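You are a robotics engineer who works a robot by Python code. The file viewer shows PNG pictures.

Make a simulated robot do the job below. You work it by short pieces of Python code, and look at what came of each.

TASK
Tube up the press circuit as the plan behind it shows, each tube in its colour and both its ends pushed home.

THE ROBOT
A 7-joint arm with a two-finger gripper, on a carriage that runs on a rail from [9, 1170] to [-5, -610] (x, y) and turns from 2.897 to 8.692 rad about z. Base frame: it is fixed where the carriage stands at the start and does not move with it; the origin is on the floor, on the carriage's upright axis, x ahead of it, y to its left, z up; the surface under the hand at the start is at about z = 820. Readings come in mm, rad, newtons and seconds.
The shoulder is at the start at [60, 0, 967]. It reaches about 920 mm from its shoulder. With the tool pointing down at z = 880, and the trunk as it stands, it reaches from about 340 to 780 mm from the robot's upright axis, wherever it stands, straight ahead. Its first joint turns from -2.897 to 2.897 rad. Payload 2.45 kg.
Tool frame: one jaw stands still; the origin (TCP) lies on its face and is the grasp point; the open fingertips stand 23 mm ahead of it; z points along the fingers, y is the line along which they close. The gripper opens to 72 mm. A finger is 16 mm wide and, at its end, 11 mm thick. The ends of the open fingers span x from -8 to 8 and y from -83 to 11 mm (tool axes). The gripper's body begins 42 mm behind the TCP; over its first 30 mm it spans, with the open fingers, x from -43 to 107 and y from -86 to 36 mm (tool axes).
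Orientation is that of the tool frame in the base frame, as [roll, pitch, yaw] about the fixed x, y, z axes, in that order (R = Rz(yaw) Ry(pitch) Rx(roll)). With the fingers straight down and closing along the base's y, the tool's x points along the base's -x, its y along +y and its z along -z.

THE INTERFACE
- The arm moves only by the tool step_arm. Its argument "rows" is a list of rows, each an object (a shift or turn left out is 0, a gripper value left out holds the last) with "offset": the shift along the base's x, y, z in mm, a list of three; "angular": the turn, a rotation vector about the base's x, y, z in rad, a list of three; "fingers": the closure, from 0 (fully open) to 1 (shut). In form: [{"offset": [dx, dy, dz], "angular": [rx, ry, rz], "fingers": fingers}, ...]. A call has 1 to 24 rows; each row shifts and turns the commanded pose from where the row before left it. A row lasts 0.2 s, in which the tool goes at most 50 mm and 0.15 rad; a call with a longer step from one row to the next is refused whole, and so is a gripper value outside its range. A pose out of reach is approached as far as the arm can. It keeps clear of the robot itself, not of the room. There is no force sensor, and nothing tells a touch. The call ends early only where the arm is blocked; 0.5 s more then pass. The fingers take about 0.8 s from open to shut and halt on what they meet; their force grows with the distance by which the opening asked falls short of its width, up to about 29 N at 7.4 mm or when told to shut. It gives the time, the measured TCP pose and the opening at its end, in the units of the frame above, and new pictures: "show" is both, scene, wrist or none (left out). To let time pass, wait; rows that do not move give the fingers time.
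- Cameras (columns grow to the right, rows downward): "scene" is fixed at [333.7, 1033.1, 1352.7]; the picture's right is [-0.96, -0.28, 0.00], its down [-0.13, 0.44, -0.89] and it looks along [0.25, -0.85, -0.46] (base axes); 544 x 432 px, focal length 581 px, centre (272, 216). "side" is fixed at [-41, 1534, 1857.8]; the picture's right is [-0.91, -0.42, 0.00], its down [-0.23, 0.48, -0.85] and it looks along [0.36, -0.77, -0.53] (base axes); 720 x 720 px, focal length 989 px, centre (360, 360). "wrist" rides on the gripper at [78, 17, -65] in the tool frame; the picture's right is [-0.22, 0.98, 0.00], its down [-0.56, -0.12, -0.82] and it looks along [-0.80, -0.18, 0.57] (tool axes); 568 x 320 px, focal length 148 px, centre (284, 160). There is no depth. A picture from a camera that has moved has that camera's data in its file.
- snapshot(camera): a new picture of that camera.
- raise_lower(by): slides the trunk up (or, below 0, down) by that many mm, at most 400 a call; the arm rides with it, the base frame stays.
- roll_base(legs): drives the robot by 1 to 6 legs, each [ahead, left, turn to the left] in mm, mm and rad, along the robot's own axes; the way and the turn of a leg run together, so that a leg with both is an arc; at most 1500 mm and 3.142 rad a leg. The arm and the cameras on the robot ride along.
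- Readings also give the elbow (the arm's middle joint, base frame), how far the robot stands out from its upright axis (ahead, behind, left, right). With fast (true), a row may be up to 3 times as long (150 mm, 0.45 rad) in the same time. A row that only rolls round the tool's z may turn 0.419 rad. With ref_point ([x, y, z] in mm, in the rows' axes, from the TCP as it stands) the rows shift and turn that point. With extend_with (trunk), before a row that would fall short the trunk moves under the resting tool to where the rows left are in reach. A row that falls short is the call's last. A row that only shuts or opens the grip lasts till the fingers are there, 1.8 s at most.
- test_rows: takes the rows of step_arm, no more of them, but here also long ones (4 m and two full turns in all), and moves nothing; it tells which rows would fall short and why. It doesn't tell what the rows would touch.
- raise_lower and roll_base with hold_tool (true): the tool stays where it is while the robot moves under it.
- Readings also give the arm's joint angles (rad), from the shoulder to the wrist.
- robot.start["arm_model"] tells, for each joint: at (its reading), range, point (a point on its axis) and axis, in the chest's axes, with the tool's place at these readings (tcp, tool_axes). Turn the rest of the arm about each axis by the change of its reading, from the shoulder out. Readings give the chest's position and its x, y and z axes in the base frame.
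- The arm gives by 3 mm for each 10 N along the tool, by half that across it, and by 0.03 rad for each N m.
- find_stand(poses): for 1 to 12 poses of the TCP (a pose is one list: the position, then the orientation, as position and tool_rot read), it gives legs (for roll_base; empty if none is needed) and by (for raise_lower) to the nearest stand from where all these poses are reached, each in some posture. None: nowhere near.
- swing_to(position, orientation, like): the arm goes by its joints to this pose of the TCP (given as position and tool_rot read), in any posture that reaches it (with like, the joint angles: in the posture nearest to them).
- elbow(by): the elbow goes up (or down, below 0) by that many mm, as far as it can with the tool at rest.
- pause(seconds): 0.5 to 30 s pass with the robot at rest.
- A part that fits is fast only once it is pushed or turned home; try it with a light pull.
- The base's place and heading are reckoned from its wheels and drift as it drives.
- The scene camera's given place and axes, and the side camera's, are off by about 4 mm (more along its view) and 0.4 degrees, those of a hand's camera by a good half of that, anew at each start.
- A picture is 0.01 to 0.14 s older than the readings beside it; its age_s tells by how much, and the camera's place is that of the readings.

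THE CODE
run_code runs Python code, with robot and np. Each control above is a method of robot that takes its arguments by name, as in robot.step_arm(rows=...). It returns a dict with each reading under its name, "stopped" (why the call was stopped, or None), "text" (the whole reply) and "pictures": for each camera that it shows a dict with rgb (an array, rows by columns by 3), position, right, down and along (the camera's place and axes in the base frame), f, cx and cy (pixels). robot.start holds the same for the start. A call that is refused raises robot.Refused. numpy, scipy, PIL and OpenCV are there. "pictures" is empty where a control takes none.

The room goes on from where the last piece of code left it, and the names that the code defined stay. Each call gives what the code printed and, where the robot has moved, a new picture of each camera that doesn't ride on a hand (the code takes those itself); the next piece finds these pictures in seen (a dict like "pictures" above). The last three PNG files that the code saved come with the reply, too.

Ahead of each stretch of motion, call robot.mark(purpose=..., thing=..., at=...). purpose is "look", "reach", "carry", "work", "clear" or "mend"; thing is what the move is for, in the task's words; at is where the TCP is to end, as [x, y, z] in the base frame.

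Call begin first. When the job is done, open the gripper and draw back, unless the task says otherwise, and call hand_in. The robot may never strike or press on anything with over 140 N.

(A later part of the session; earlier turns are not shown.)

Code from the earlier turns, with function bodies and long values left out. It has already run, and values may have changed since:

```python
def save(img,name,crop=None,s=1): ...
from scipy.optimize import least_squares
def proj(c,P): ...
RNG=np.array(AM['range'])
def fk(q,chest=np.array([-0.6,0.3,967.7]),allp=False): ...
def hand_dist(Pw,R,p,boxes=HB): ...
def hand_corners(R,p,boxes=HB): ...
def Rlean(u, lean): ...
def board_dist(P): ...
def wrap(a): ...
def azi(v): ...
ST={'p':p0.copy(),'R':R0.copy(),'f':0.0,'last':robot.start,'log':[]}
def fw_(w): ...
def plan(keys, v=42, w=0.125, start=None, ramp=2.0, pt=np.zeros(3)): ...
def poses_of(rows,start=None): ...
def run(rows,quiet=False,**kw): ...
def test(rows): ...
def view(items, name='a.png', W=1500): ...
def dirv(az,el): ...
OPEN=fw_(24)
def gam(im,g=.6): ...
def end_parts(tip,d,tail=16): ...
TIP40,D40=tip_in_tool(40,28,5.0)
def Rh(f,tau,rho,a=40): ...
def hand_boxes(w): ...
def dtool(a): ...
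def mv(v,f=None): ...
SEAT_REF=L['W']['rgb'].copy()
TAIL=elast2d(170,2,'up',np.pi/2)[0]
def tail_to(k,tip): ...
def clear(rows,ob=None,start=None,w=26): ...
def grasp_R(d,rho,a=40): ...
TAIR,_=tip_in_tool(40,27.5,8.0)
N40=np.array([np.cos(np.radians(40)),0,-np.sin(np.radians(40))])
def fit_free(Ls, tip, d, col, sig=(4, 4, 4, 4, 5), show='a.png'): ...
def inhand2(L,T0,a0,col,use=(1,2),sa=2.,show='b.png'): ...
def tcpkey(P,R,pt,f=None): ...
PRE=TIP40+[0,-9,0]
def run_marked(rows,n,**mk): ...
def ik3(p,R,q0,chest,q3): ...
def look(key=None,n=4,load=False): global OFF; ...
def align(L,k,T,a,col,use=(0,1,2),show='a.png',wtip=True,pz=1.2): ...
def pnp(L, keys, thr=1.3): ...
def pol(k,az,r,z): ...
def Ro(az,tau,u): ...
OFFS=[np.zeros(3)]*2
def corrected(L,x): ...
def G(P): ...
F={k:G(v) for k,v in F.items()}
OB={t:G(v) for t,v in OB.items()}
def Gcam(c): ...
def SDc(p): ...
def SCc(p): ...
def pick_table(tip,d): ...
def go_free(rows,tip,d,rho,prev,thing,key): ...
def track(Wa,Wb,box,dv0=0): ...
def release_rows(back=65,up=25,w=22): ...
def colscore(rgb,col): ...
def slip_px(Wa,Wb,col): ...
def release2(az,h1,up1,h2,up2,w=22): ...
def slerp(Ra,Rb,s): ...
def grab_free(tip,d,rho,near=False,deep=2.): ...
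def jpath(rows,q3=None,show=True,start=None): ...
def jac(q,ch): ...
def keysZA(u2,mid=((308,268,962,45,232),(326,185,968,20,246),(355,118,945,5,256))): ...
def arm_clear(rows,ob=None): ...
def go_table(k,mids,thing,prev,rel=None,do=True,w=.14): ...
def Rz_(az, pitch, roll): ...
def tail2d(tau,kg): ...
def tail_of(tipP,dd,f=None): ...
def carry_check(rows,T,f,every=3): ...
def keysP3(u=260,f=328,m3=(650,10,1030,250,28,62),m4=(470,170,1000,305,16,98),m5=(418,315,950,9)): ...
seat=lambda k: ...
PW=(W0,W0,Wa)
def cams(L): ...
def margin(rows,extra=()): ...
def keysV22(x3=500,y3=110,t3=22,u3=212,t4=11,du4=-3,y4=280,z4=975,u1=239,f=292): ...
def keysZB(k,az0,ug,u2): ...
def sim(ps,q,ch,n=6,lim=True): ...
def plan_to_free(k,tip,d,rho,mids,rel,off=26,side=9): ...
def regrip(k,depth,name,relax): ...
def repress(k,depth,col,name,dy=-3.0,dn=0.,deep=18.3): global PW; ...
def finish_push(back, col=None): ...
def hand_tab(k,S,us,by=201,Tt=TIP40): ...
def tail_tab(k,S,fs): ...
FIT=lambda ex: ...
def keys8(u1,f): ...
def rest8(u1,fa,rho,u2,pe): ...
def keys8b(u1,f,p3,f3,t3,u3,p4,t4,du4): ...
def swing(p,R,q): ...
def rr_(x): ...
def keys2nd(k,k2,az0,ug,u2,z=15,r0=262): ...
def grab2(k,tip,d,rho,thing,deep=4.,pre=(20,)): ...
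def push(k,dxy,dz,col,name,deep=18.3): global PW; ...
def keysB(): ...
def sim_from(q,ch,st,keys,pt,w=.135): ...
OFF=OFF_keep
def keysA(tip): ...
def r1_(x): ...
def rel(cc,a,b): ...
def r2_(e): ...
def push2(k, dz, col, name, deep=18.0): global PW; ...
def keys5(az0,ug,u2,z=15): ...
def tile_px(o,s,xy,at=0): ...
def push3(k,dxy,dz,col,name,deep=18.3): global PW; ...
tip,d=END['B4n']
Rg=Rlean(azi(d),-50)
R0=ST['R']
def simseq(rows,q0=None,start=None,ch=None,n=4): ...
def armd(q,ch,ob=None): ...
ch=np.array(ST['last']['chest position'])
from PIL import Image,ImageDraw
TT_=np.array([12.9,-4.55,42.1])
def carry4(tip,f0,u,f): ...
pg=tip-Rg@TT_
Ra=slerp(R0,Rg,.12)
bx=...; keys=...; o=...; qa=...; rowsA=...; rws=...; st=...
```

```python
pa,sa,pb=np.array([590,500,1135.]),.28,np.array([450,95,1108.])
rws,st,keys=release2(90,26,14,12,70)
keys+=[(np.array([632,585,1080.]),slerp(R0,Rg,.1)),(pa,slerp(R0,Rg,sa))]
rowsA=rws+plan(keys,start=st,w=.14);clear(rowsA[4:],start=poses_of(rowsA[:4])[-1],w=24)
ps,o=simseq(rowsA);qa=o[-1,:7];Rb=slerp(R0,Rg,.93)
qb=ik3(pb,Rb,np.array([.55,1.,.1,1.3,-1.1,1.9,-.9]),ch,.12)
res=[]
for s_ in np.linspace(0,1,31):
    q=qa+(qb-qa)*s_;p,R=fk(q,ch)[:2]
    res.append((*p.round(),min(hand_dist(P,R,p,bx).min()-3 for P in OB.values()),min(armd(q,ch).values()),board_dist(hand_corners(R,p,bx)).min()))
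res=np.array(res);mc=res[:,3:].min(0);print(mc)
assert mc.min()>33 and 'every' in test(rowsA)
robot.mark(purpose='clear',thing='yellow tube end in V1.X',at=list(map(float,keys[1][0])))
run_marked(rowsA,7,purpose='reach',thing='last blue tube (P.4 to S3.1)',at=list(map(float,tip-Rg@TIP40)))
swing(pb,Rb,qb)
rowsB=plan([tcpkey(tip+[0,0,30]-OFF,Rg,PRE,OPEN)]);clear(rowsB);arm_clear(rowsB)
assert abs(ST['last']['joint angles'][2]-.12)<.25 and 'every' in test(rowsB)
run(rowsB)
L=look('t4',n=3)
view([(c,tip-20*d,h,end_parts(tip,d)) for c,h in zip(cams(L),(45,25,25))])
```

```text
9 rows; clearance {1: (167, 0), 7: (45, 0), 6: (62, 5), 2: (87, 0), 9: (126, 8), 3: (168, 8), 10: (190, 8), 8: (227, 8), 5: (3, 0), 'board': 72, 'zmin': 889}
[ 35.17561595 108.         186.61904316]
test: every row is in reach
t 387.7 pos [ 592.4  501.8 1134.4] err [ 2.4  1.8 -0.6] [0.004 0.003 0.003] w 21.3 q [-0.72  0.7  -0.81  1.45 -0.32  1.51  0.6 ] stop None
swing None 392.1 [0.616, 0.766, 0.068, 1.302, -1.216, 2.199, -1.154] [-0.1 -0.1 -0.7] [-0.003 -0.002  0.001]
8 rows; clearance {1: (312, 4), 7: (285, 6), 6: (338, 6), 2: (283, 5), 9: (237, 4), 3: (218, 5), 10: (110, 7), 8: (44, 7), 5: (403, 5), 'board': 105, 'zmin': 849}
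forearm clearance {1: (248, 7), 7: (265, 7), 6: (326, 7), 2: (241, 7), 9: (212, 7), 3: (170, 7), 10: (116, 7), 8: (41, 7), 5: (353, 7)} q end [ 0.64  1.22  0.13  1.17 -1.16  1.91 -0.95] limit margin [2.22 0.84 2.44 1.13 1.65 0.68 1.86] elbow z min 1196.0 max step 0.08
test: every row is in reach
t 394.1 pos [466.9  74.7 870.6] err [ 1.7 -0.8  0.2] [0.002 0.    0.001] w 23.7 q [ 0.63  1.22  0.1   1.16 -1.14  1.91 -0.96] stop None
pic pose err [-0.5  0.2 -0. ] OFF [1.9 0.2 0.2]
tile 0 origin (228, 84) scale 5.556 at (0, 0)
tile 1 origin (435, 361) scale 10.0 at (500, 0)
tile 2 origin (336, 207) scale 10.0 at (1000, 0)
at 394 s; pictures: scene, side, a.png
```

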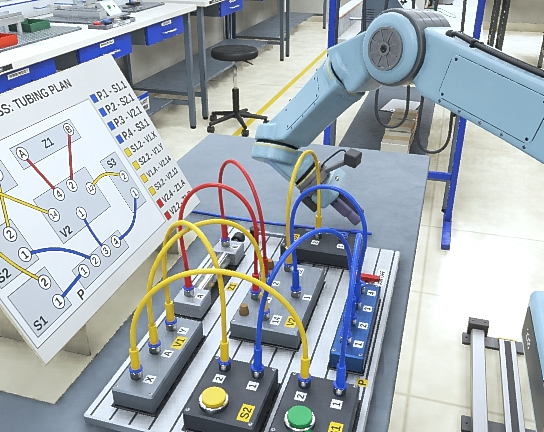

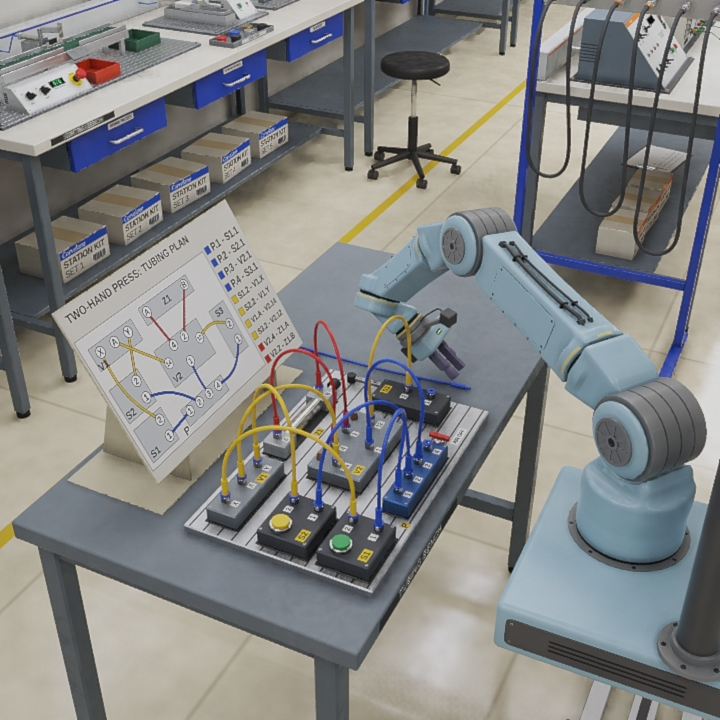

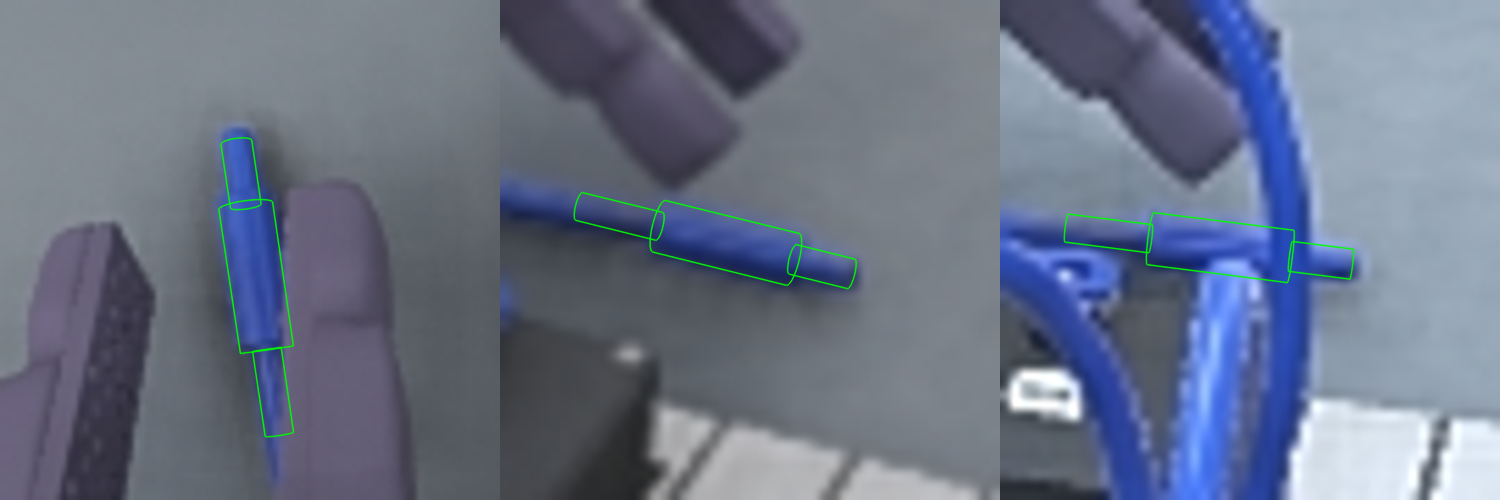

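```python
OFF_SAVE=OFF.copy()
t2,d2=fit_free([(L,0)],tip,d,'B',sig=(4,4,.2,2,.1),show=None)
view([(c,t2-20*d2,h,end_parts(t2,d2)) for c,h in zip(cams(L),(40,22,22))])
print(L['pose'][0]-ST['p'])
```

```text
end [425.6  61.  824.6 181.8  -0. ] sd [0.13 0.1  0.2  0.24 0.1 ] rms 0.31
tile 0 origin (233, 88) scale 6.25 at (0, 0)
tile 1 origin (439, 364) scale 11.364 at (500, 0)
tile 2 origin (339, 210) scale 11.364 at (1000, 0)
[ 1.24256376 -0.06167693  0.16957029]
at 394 s; pictures: a.png
```

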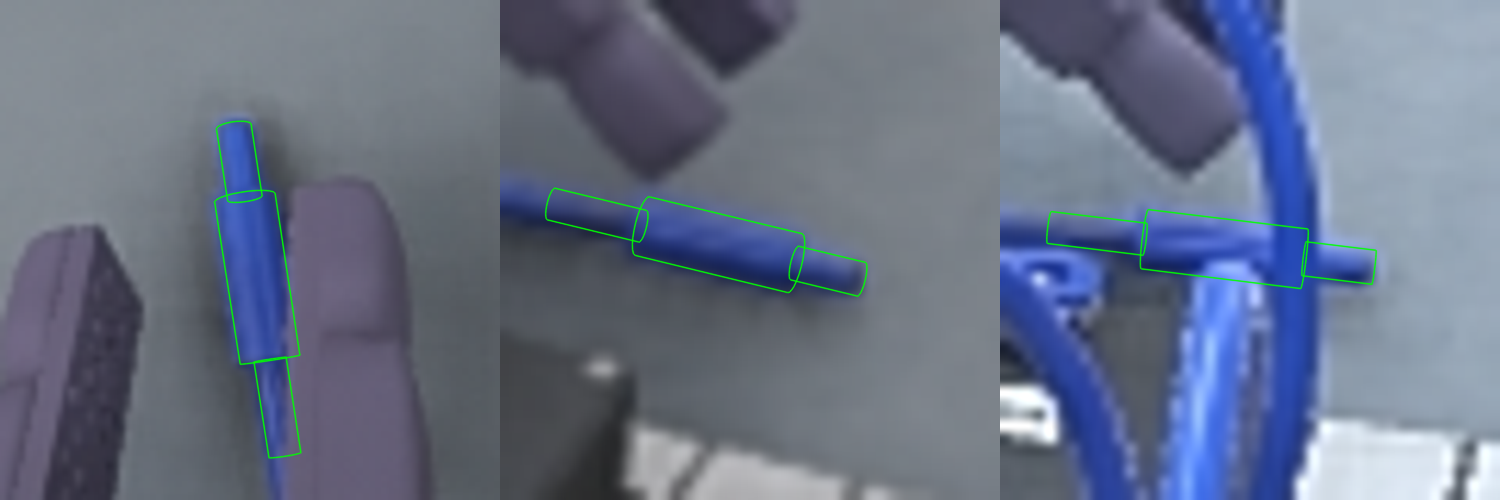

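```python
tip,d=t2,d2;OFF=L['pose'][0]-ST['p']
Rg=pick_table(tip,d);OFF=OFF_SAVE.copy()
L=look('g4',n=3,load=True)
T1,nn=inhand2(L,TT_,40.4,'B',use=())
f0=azi(-d);print(f0)
u=228;f=278
rr=plan(carry4(tip,f0,u,f),pt=T1,ramp=2.3);clear(rr,w=10);arm_clear(rr);clear(rr,ob={'fit':FIT(['P4'])},w=10);print(test(rr));carry_check(rr,T1,f,every=2)
tail_tab('P4',[3,8,10],range(255,315,5))
```

```text
t 396.0 pos [464.9  68.  841.8] err [ 0.2 -0.4  1.8] [ 0.001 -0.001 -0.004] w 9.2 q [ 0.65  1.29  0.12  1.12 -1.16  1.88 -0.94] stop None
pic pose err [-0.3  0.4  1.1] OFF [1.9 0.2 0.2]
wrist tip px [272.25  99.31] [0.34 0.77] 0.31
wrist only: along, depth [-0.54 -0.78] [11.96 -4.65 42.19]
tile 0 origin (247, 94) scale 12.5 at (0, 0)
1.7961315037898644
21 rows; clearance {1: (103, 20), 7: (148, 20), 6: (243, 20), 2: (65, 20), 9: (143, 19), 3: (26, 20), 10: (115, 0), 8: (48, 0), 5: (201, 20), 'board': 94, 'zmin': 822}
forearm clearance {1: (147, 20), 7: (211, 20), 6: (296, 20), 2: (128, 20), 9: (197, 20), 3: (78, 20), 10: (121, 0), 8: (36, 0), 5: (260, 20)} q end [ 1.45  0.95  0.93  2.45 -0.17  0.04 -1.46] limit margin [1.12 0.8  1.4  0.12 1.71 1.   1.52] elbow z min 1181.0 max step 0.14
21 rows; clearance {'fit': (41, 20), 'board': 94, 'zmin': 822}
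test: every row is in reach
every row is in reach
1 tip [426.  61. 856.] end [685.  69. 585.] hand 14 arm 57 board 65 tubes 102 [ 0.67  1.19  0.15  1.21 -1.13  1.83 -0.91]
3 tip [426.  63. 918.] end [705.  59. 690.] hand 14 arm 58 board 75 tubes 100 [ 0.8   0.98  0.27  1.37 -1.01  1.67 -0.86]
5 tip [425.  67. 958.] end [724.  32. 765.] hand 14 arm 58 board 99 tubes 105 [ 0.94  0.85  0.39  1.46 -0.84  1.53 -0.87]
7 tip [425.  74. 983.] end [727.  -7. 830.] hand 14 arm 59 board 136 tubes 114 [ 1.11  0.77  0.52  1.55 -0.65  1.38 -0.91]
9 tip [422.  93. 997.] end [713. -42. 884.] hand 13 arm 58 board 175 tubes 109 [ 1.29  0.72  0.66  1.69 -0.44  1.19 -0.99]
11 tip [ 417.  129. 1006.] end [671. -72. 928.] hand 13 arm 56 board 220 tubes 96 [ 1.5   0.7   0.84  1.86 -0.24  1.   -1.13]
13 tip [ 411.  181. 1009.] end [600. -84. 962.] hand 12 arm 52 board 269 tubes 90 [ 1.68  0.74  1.05  2.07 -0.09  0.79 -1.28]
15 tip [407. 234. 988.] end [529. -66. 974.] hand 11 arm 43 board 301 tubes 92 [ 1.74  0.84  1.16  2.25 -0.06  0.56 -1.41]
17 tip [407. 285. 952.] end [482. -26. 973.] hand 10 arm 29 board 310 tubes 61 [ 1.65  0.91  1.13  2.36 -0.13  0.36 -1.48]
19 tip [409. 311. 897.] end [453.   2. 959.] hand 8 arm 19 board 291 tubes 34 [ 1.47  0.94  0.96  2.44 -0.17  0.09 -1.46]
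20 tip [409. 312. 888.] end [453.   4. 955.] hand 8 arm 19 board 286 tubes 33 [ 1.45  0.95  0.93  2.45 -0.17  0.04 -1.46]
 tail P4 {255: 34, 260: 34, 265: 34, 270: 34, 275: 34, 280: 34, 285: 34, 290: 34, 295: 22, 300: 7, 305: -3, 310: 10}
at 396 s; pictures: scene, side, b.png
```

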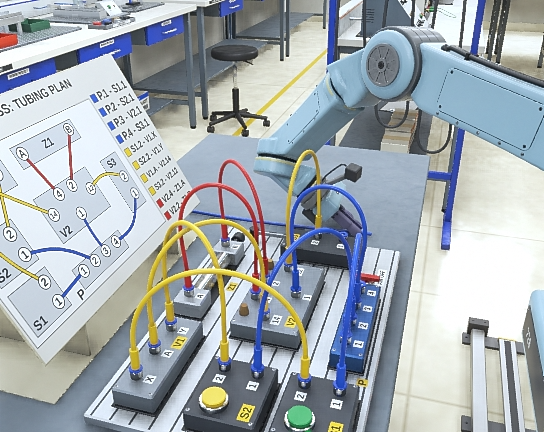

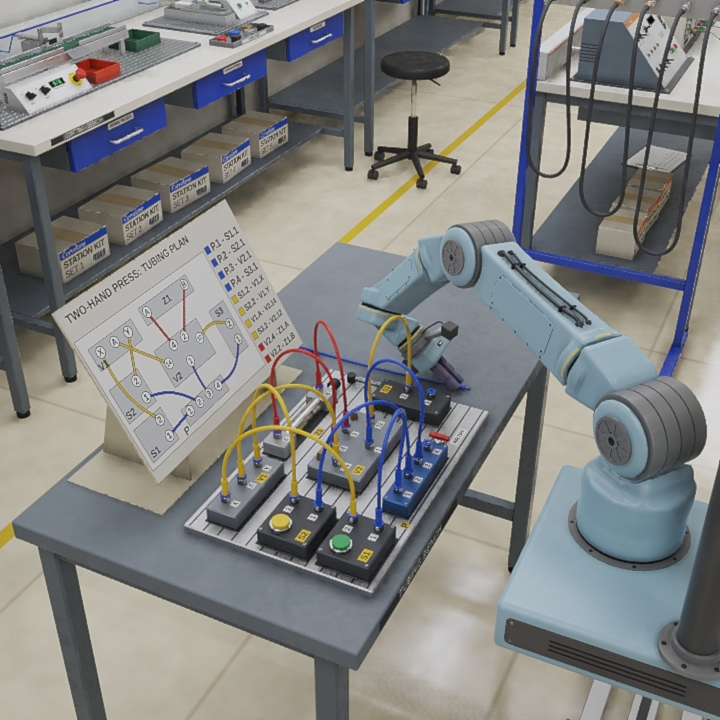

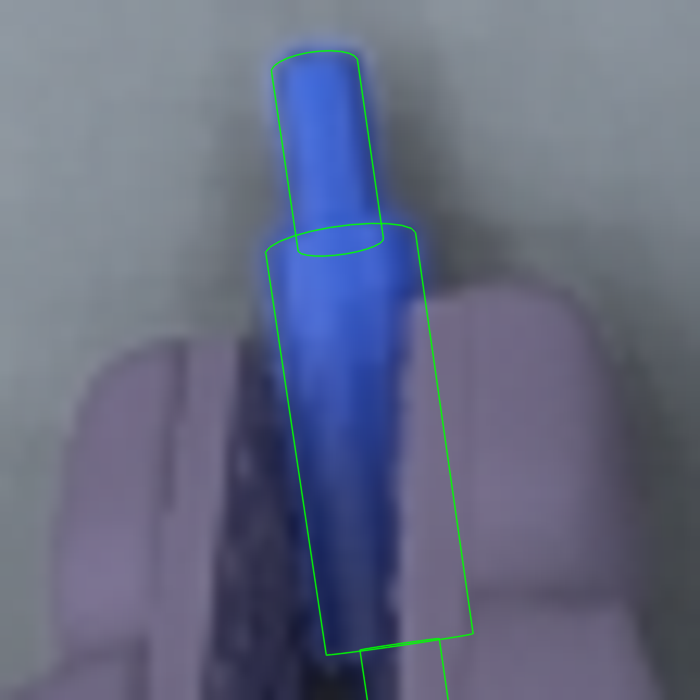

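```python
u=224;f=274
OFF=np.array([.8,0.,.2])
rr=plan(carry4(tip,f0,u,f),pt=T1,ramp=2.3);clear(rr,w=10);arm_clear(rr);clear(rr+[mv([0,0,-24])],ob={'fit':FIT(['P4'])},w=10)
assert 'every' in test(rr) and 'every' in test(rr+[mv([0,0,-32])])
robot.mark(purpose='carry',thing='last blue tube, first end to P.4',at=list(map(float,poses_of(rr)[-1][0])))
OFFS[:]=[]
run(rr)
L=look('h4',n=6)
T2,nn=inhand2(L,T1,40.4,'B',use=())
view([(c,F['P4']+[0,0,10],h,end_parts(L['pose'][0]+L['pose'][1]@T2,L['pose'][1]@dtool(40.4))) for c,h in zip(cams(L),(45,25,28))])
```

```text
21 rows; clearance {1: (102, 20), 7: (148, 20), 6: (241, 20), 2: (64, 20), 9: (143, 19), 3: (25, 20), 10: (115, 0), 8: (48, 0), 5: (200, 20), 'board': 94, 'zmin': 822}
forearm clearance {1: (144, 20), 7: (211, 20), 6: (295, 20), 2: (125, 20), 9: (197, 20), 3: (76, 20), 10: (121, 0), 8: (36, 0), 5: (257, 20)} q end [ 1.44  0.94  0.93  2.47 -0.11 -0.05 -1.41] limit margin [1.11 0.8  1.39 0.09 1.71 1.   1.57] elbow z min 1181.0 max step 0.14
22 rows; clearance {'fit': (21, 21), 'board': 94, 'zmin': 822}
test: every row is in reach
test: every row is in reach
t 400.7 pos [393.9 302.5 927.2] err [-0.1 -0.7 -0.6] [ 0.    -0.002 -0.   ] w 9.2 q [ 1.45  0.94  0.93  2.48 -0.14 -0.04 -1.38] stop None
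pic pose err [-0.5  2.6  0.7] OFF [-0.3  0.9  0. ]
wrist tip px [272.26  99.36] [0.08 0.03] 0.47
wrist only: along, depth [ 0.05 -0.26] [11.79 -4.65 42.39]
tile 0 origin (247, 94) scale 12.5 at (0, 0)
tile 0 origin (225, 51) scale 5.556 at (0, 0)
tile 1 origin (403, 413) scale 10.0 at (500, 0)
tile 2 origin (334, 250) scale 8.929 at (1000, 0)
at 401 s; pictures: scene, side, b.png, a.png
```

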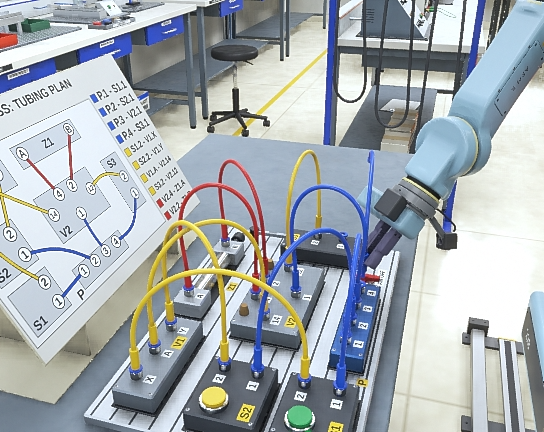

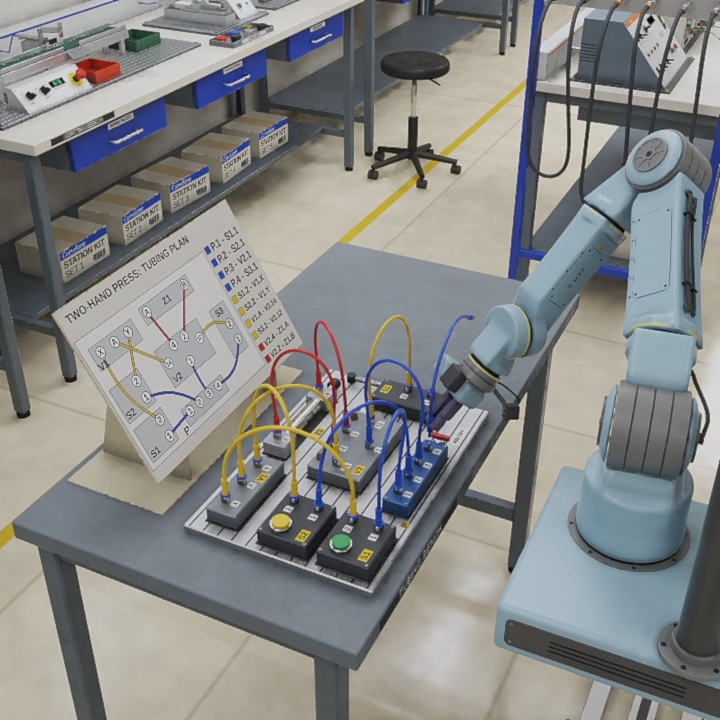

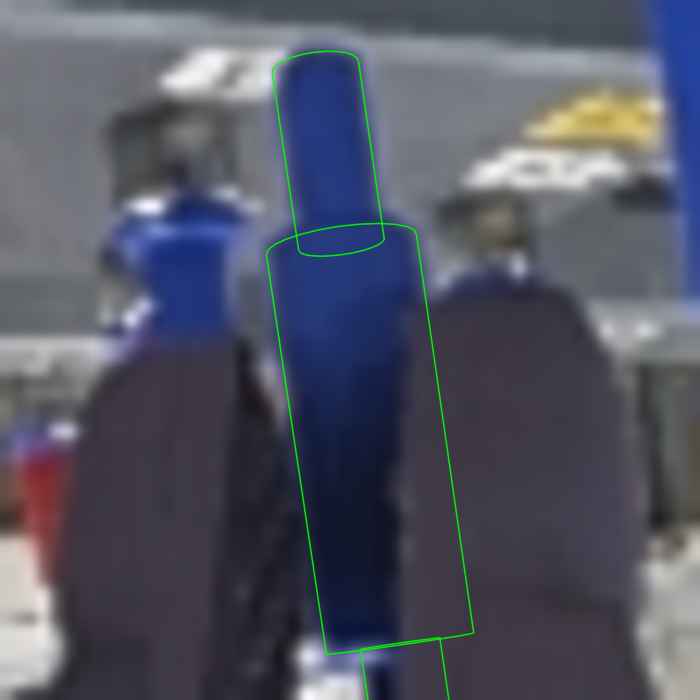

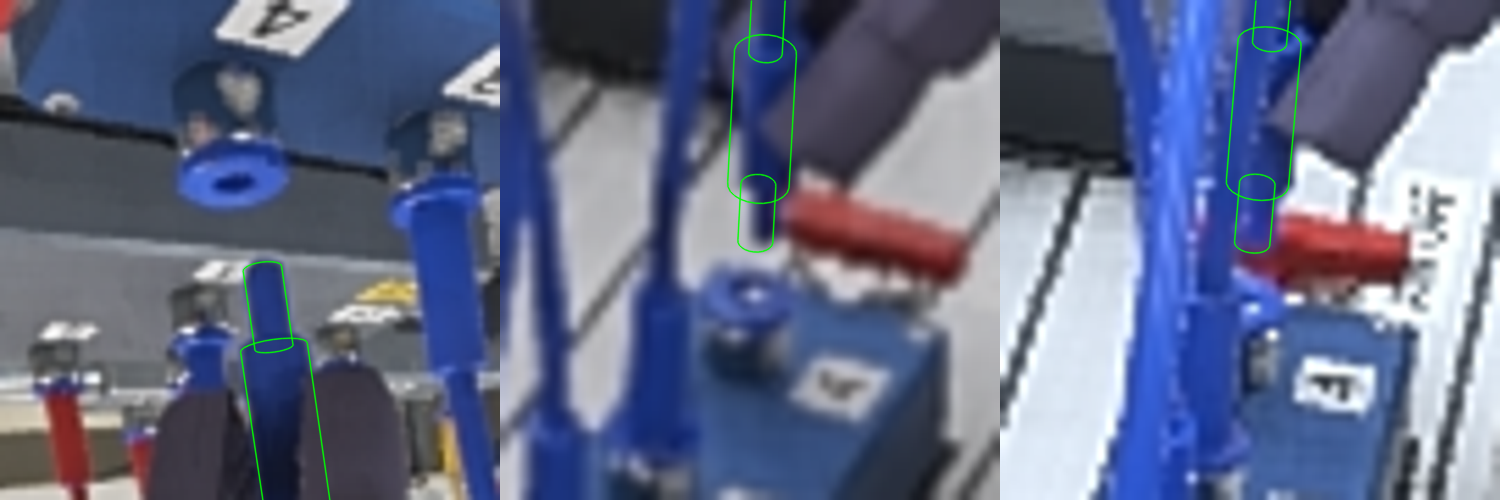

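```python
T=T1.copy();A_=40.4
out=align(L,'P4',T,A_,'B',use=(0,1));print(out)
try:x=pnp(L,['P4'],3)
except Exception as e:print(e)
```

```text
cam 0 cap shift [-0.66  0.44] 0.8 tip shift [0.08 0.03] [0.05 0.11] 0.38
cam 1 cap shift [0. 0.] 0.0 tip shift [ 0.97 -0.95] [0.21 0.38] 0.41
correction [ 1.08 -0.19 -0.22] sd [0.31 0.26 0.35] res [-0.3  0.5 -0.1 -1.5] tip->hole [  2.13  -1.12 -13.07]
tile 0 origin (240, 64) scale 11.667 at (0, 0)
tile 1 origin (408, 419) scale 17.5 at (700, 0)
[  2.13480888  -1.12181856 -13.06570249]
pnp ['P4'] hand shift [-0.47  0.54 -0.28] [0.0001 0.0001 0.    ] sd [1.58 0.99 0.81] res [ 0. -0.]
at 401 s; pictures: a.png
```

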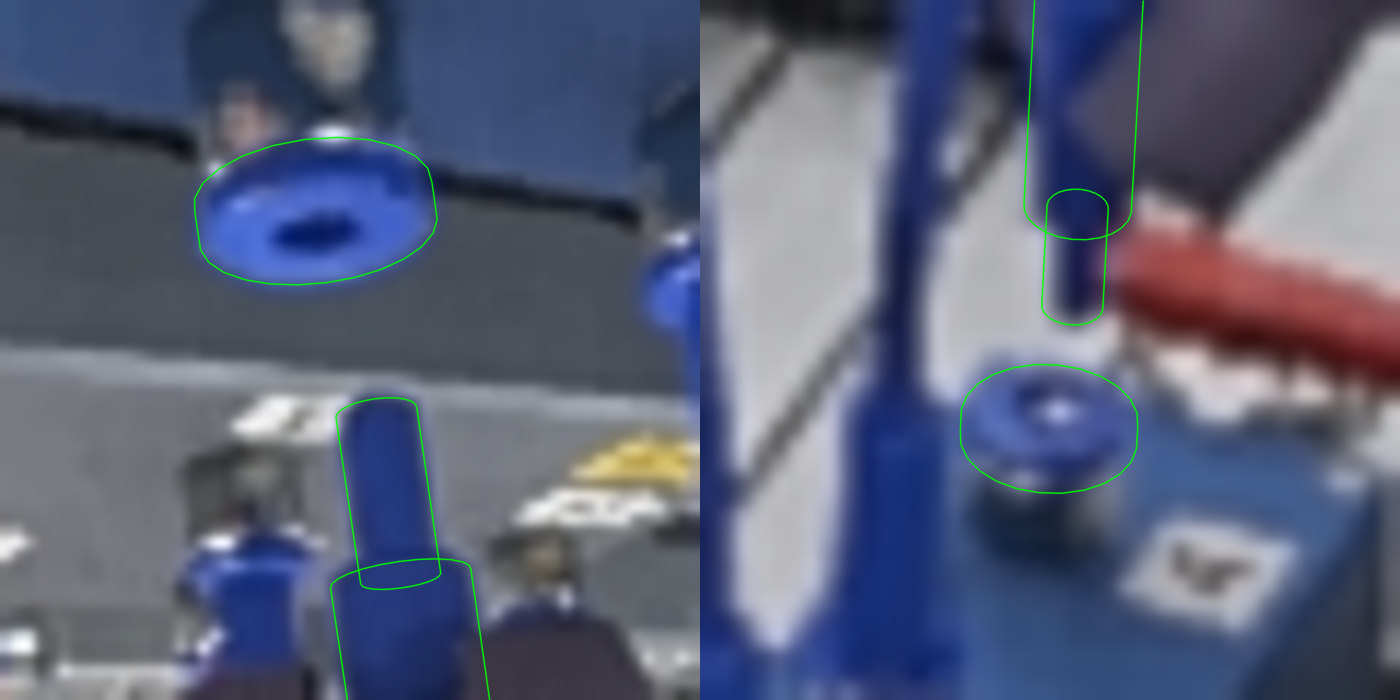

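```python
OFF=L['pose'][0]-ST['p']
push('P4',(2.1,-1.0),13.2,'B','the blue tube in P.4')
```

```text
t 402.1 pos [397.2 301.8 911.9] err [ 1.1 -0.4  4.3] [ 0.004 -0.006 -0.   ] w 9.2 q [ 1.42  0.98  0.89  2.46 -0.16 -0.08 -1.39] stop None
depth after 7 mm: 3.3
pressed: depth 12.2 give 6.1 slip px -1.4 None 9.2
creep px -0.1 w 9.0
t 405.0 pos [397.3 303.  904.6] err [ 1.2  0.8 -1.8] [0.    0.01  0.001] w 9.0 q [ 1.4   0.98  0.87  2.45 -0.16 -0.09 -1.38] stop None
pulled: collar moved px (array([-0.22, -0.38]), 0.978)
at 405 s; pictures: scene, side, b.png
```

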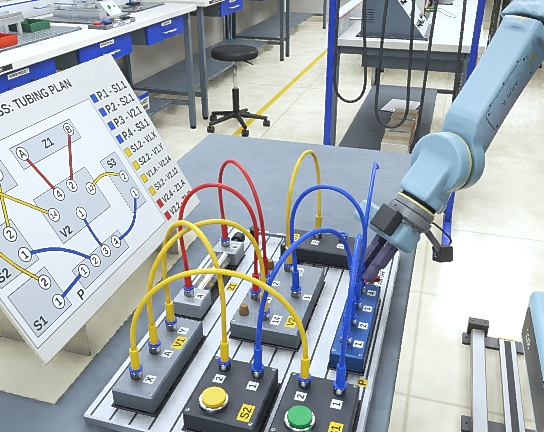

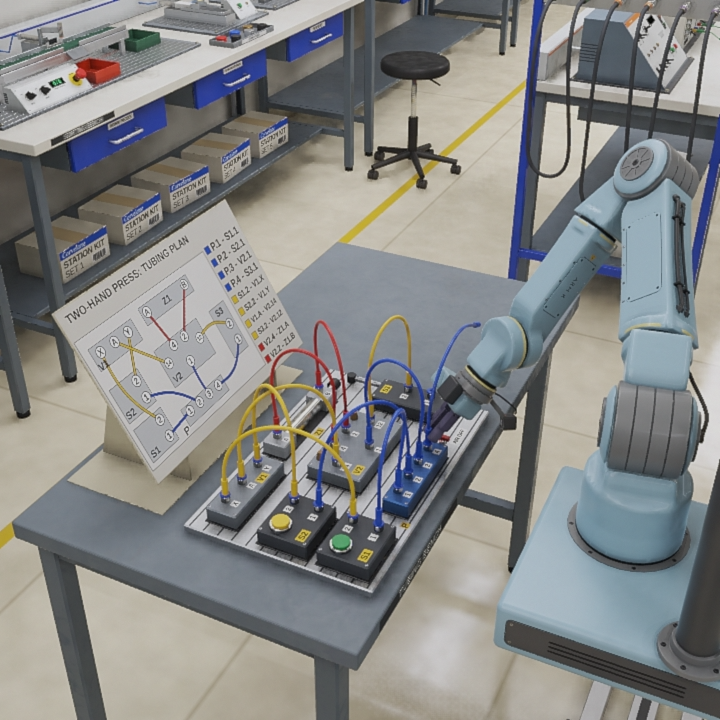

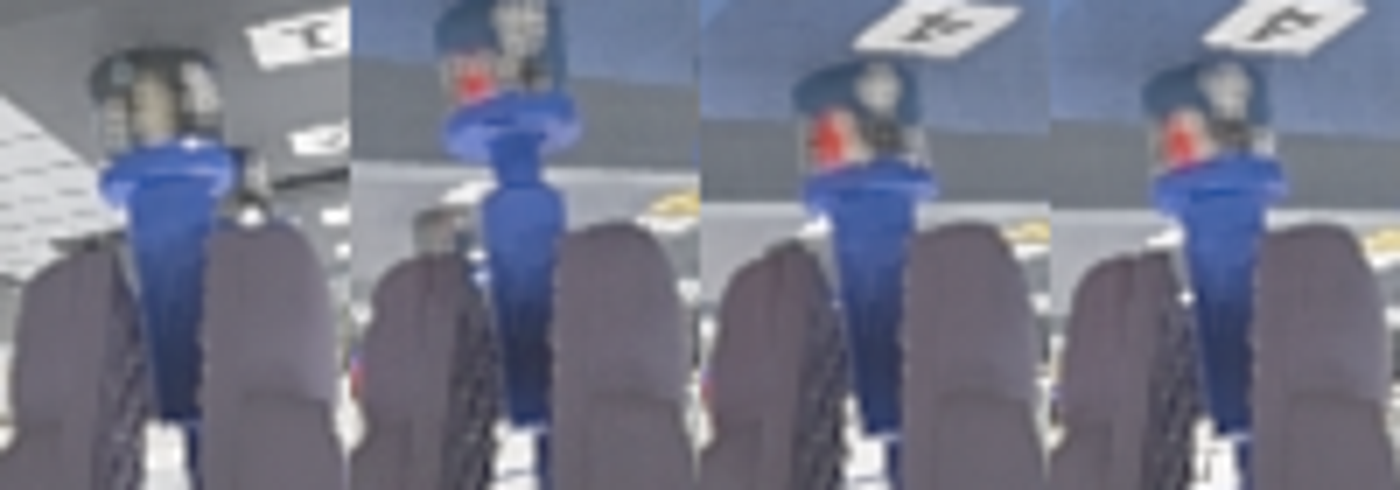

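```python
L=look('e4',n=8,load=True)
g=pol('P4',270,305,935)
view([(c,g,h,[]) for c,h in zip(cams(L),(90,30,30))])
save(np.hstack([gam(x)[88:128,254:292] for x in(SEAT_REF,PW[2]['rgb'],L['W']['rgb'])]),'b.png',s=12)
```

```text
pic pose err [ 1.2  2.5 -3.2] OFF [-0.3  0.9  0. ]
tile 0 origin (1037, -171) scale 2.778 at (0, 0)
tile 1 origin (462, 296) scale 8.333 at (500, 0)
tile 2 origin (358, 140) scale 8.333 at (1000, 0)
at 405 s; pictures: a.png, b.png
```

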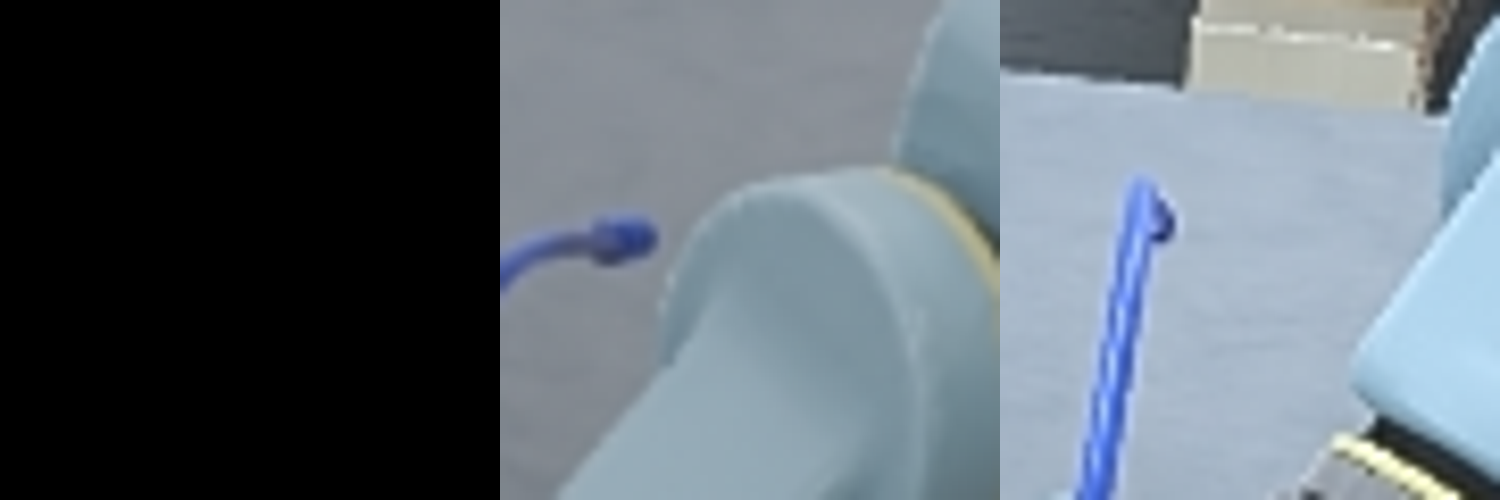

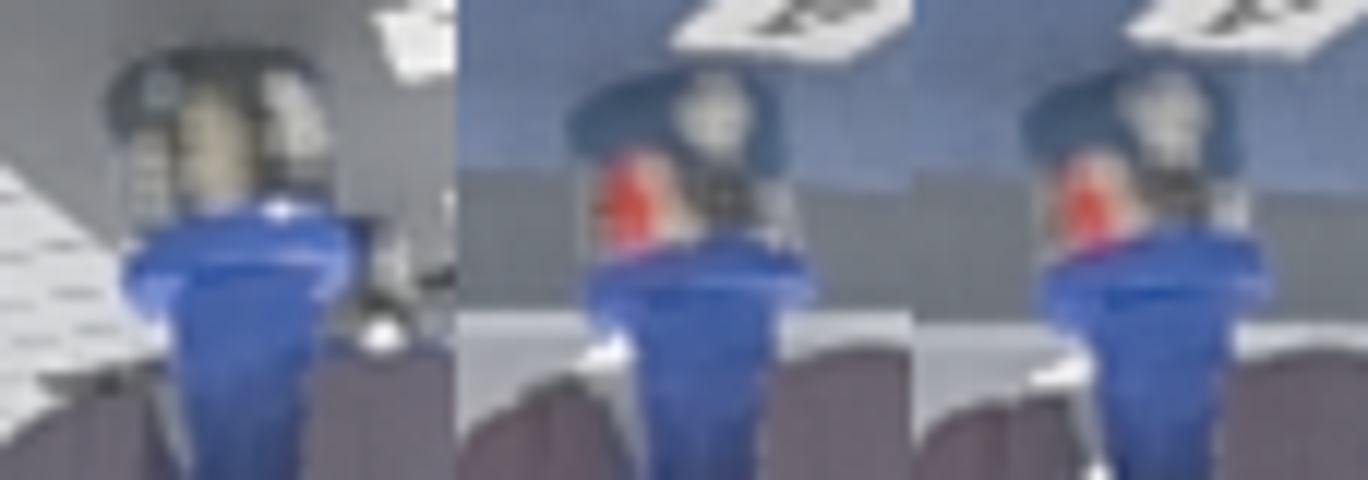

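```python
cs=cams(L)
print(TAIL[-1])
def rs(x):
    t=pol('P4',x[0],x[1],x[2]);dd=dirv(x[0],-29);P=t-12*dd
    return np.r_[(proj(cs[1],P)[0]-[478.3,323.7])/.7,(proj(cs[2],P)[0]-[377.3,166.1])/.7,(x[1]-305)/4,(x[2]-937)/12]
s=least_squares(rs,[275,305,935]);print(s.x,s.fun.round(1))
tip=pol('P4',*s.x);d=dirv(s.x[0],-29);print(tip)
view([(c,tip-20*d,25,end_parts(tip,d)) for c in cs[1:]])
im=Image.fromarray(L['S']['rgb'].astype(np.uint8)).crop((380,290,520,460)).resize((700,850),Image.BICUBIC);dr=ImageDraw.Draw(im)
uv=(proj(cs[1],tail_to('P4',tip))+.5-[380,290])*5
for u_ in uv[::2]:dr.ellipse([u_[0]-1.5,u_[1]-1.5,u_[0]+1.5,u_[1]+1.5],fill=(0,255,0))
im.save('b.png')
hand_tab('S31',[3,8,10],range(200,300,10),by=428,Tt=TAIR+4*N40)
```

```text
[308.1237049   64.36714319]
[274.06886304 300.65749399 938.74623214] [ 1.2 -0.8 -1.   0.7 -1.1  0.1]
[432.43944329  12.6153499  938.74623214]
tile 0 origin (453, 298) scale 14.0 at (0, 0)
tile 1 origin (352, 141) scale 14.0 at (700, 0)
S31 [3, 8, 10] by 428 {200: (25, 2.17), 210: (22, 2.1), 220: (18, 2.03), 230: (14, 1.95), 240: (11, 1.87), 250: (11, 1.79), 260: (13, 1.72), 270: (13, 1.65), 280: (7, 1.58), 290: (0, 1.52)}
at 405 s; pictures: a.png, b.png
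```

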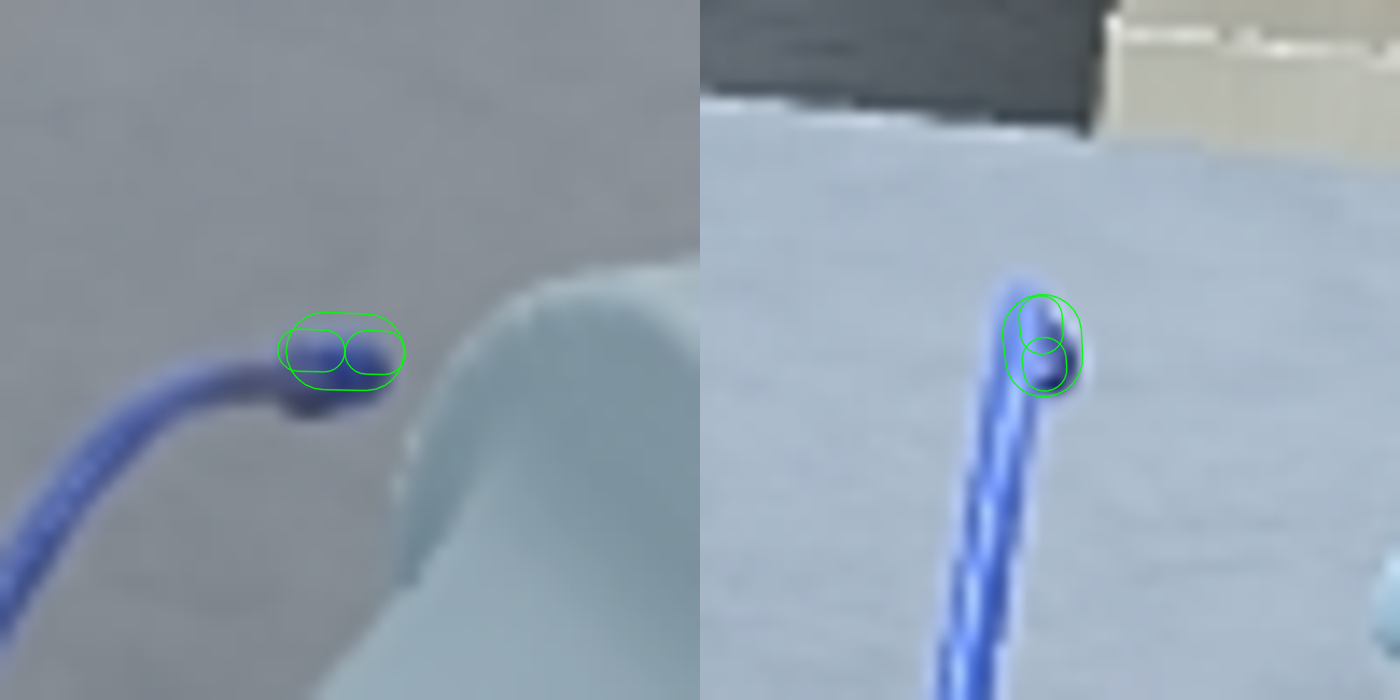

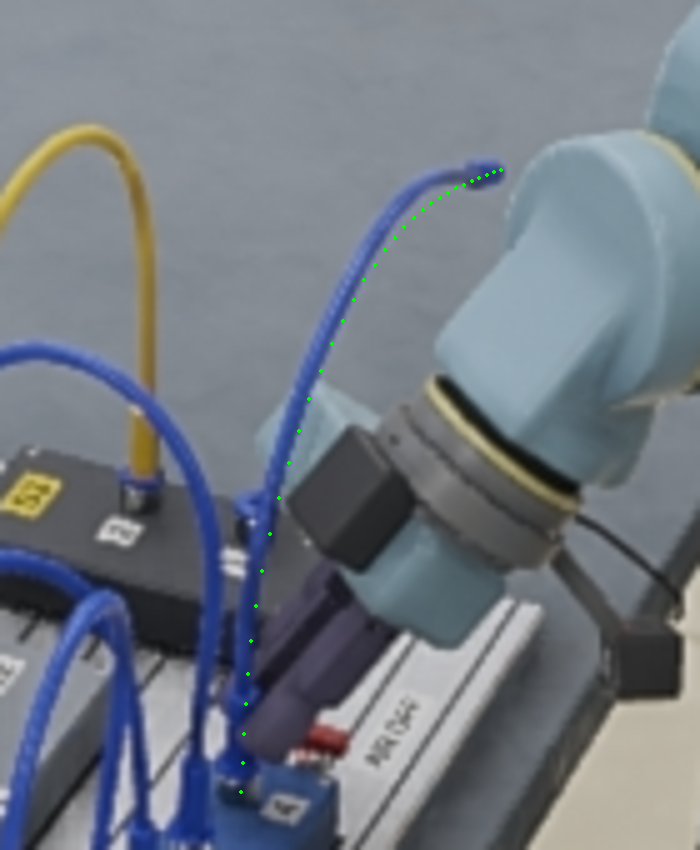

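```python
tip=pol('P4',274.2,303,936);d=dirv(273,-30)
OFF=np.array([.5,.3,0.])
for rho in(-50,-62):
    Rg=grasp_R(d,rho)
    rows,ok=plan_to_free('P4',tip,d,rho,[(np.array([362,170,990.]),slerp(ST['R'],Rg,.55))],(225,26,14,32,42),off=30)
    print(ok,poses_of(rows)[-1][0].round());clear(rows[4:],ob={'fit':FIT(['P4'])},start=poses_of(rows[:4])[-1])
    ps,o=simseq(rows);Tg=TAIR+4*N40
    for u2 in(212,225):
        st=(tip-Rg@Tg,Rg,1);rr=plan(keys2nd('P4','S31',azi(d),azi(d)+rho,u2),pt=Tg,start=st,ramp=2.3)+[mv([0,0,-13])]*2
        ps2,o2=simseq([mv(st[0]-ps[-1][0])]+rr,o[-1,:7],ps[-1]);mg=np.minimum(o2[:,:7]-RNG[:,0],RNG[:,1]-o2[:,:7]).min(0)
        print('  u2',u2,o2[-1,:7].round(2),mg.round(2),'arm',min(min(armd(x[:7],ch).values()) for x in o2));clear(rr,ob={3:OB[3],8:OB[8],'fit':FIT(['S31'])},start=st[:2],w=10)
```

```text
12 rows; clearance {1: (115, 0), 7: (165, 0), 6: (258, 0), 2: (77, 0), 9: (158, 0), 3: (40, 0), 10: (138, 0), 8: (90, 0), 5: (213, 0), 'tail': (7, 0), 'board': 284, 'zmin': 888}
forearm clearance {1: (140, 2), 7: (205, 0), 6: (293, 2), 2: (118, 2), 9: (193, 0), 3: (72, 2), 10: (180, 1), 8: (136, 1), 5: (251, 2), 'tail': (26, 0)} q end [ 1.08  0.61  0.18  2.25 -0.07 -0.49 -1.67] limit margin [1.15 1.07 1.53 0.08 2.58 2.37 1.33] elbow z min 1294.0 max step 0.16
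test: every row is in reach
tail [0, 0, 3, 5, 9, 12, 28, 32, 27, 23, 19, 16, 17, 19, 21, 22]
True [390.  34. 971.]
12 rows; clearance {'fit': (22, 0), 'board': 282, 'zmin': 888}
  u2 212 [ 1.47  1.03  0.86  2.1  -0.12  0.19 -1.49] [1.31 1.03 1.62 0.36 2.63 2.35 1.31] arm -13
14 rows; clearance {3: (157, 13), 8: (23, 11), 'fit': (22, 13), 'board': 225, 'zmin': 880}
  u2 225 [ 1.46  1.06  0.86  2.   -0.2   0.44 -1.71] [1.33 1.   1.62 0.36 2.61 2.35 1.29] arm -21
14 rows; clearance {3: (163, 13), 8: (21, 11), 'fit': (20, 13), 'board': 224, 'zmin': 880}
12 rows; clearance {1: (115, 0), 7: (165, 0), 6: (258, 0), 2: (77, 0), 9: (158, 0), 3: (41, 0), 10: (138, 0), 8: (90, 0), 5: (213, 0), 'tail': (7, 0), 'board': 284, 'zmin': 888}
forearm clearance {1: (140, 2), 7: (205, 0), 6: (293, 2), 2: (118, 2), 9: (193, 0), 3: (72, 2), 10: (180, 1), 8: (136, 1), 5: (251, 2), 'tail': (26, 0)} q end [ 1.24  0.68  0.36  2.32  0.09 -0.76 -1.62] limit margin [1.15 1.07 1.53 0.08 2.6  2.1  1.38] elbow z min 1294.0 max step 0.15
test: every row is in reach
tail [0, 0, 3, 6, 9, 12, 30, 32, 27, 22, 20, 19, 21, 21, 22, 22]
True [387.  38. 963.]
12 rows; clearance {'fit': (22, 0), 'board': 282, 'zmin': 888}
  u2 212 [ 1.47  1.03  0.85  2.1  -0.08  0.18 -1.52] [1.32 1.03 1.63 0.3  2.68 2.11 1.35] arm -13
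14 rows; clearance {3: (157, 13), 8: (23, 11), 'fit': (22, 13), 'board': 225, 'zmin': 880}
  u2 225 [ 1.45  1.06  0.86  2.   -0.18  0.44 -1.73] [1.33 1.   1.63 0.3  2.68 2.11 1.27] arm -21
14 rows; clearance {3: (163, 13), 8: (21, 11), 'fit': (20, 13), 'board': 224, 'zmin': 880}
at 405 s; pictures: scene, side
```

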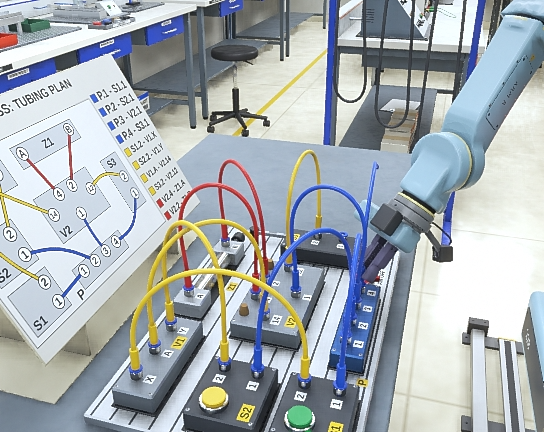

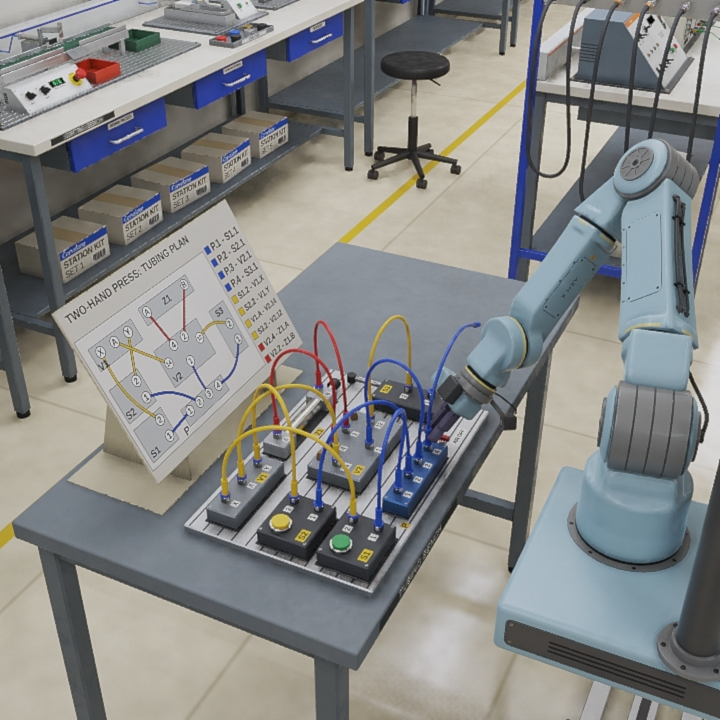

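```python
rho=-58;Rg=grasp_R(d,rho)
rows,ok=plan_to_free('P4',tip,d,rho,[(np.array([352,170,990.]),slerp(ST['R'],Rg,.55))],(225,26,14,32,42),off=30)
assert ok
L=go_free(rows,tip,d,rho,'blue tube end in P.4','free end of the blue tube from P.4','f4')
```

```text
12 rows; clearance {1: (115, 0), 7: (165, 0), 6: (258, 0), 2: (77, 0), 9: (158, 0), 3: (40, 0), 10: (138, 0), 8: (90, 0), 5: (213, 0), 'tail': (7, 0), 'board': 284, 'zmin': 888}
forearm clearance {1: (140, 2), 7: (205, 0), 6: (293, 2), 2: (118, 2), 9: (193, 0), 3: (72, 2), 10: (180, 1), 8: (136, 1), 5: (251, 2), 'tail': (26, 0)} q end [ 1.2   0.65  0.32  2.29  0.06 -0.67 -1.66] limit margin [1.14 1.07 1.53 0.07 2.59 2.19 1.34] elbow z min 1294.0 max step 0.15
test: every row is in reach
tail [0, 0, 3, 6, 9, 13, 30, 35, 31, 29, 29, 29, 27, 24, 22, 22]
t 409.5 pos [388.9  36.  967.2] err [ 1.4 -0.9  1.8] [-0.001  0.     0.002] w 26.1 q [ 1.22  0.65  0.32  2.29  0.06 -0.66 -1.67] stop None
pic pose err [-0.6  0.2  0.4] OFF [0.  0.3 0.6]
tile 0 origin (228, 84) scale 5.556 at (0, 0)
tile 1 origin (453, 299) scale 10.0 at (500, 0)
tile 2 origin (351, 142) scale 10.0 at (1000, 0)
at 409 s; pictures: scene, side, a.png
```

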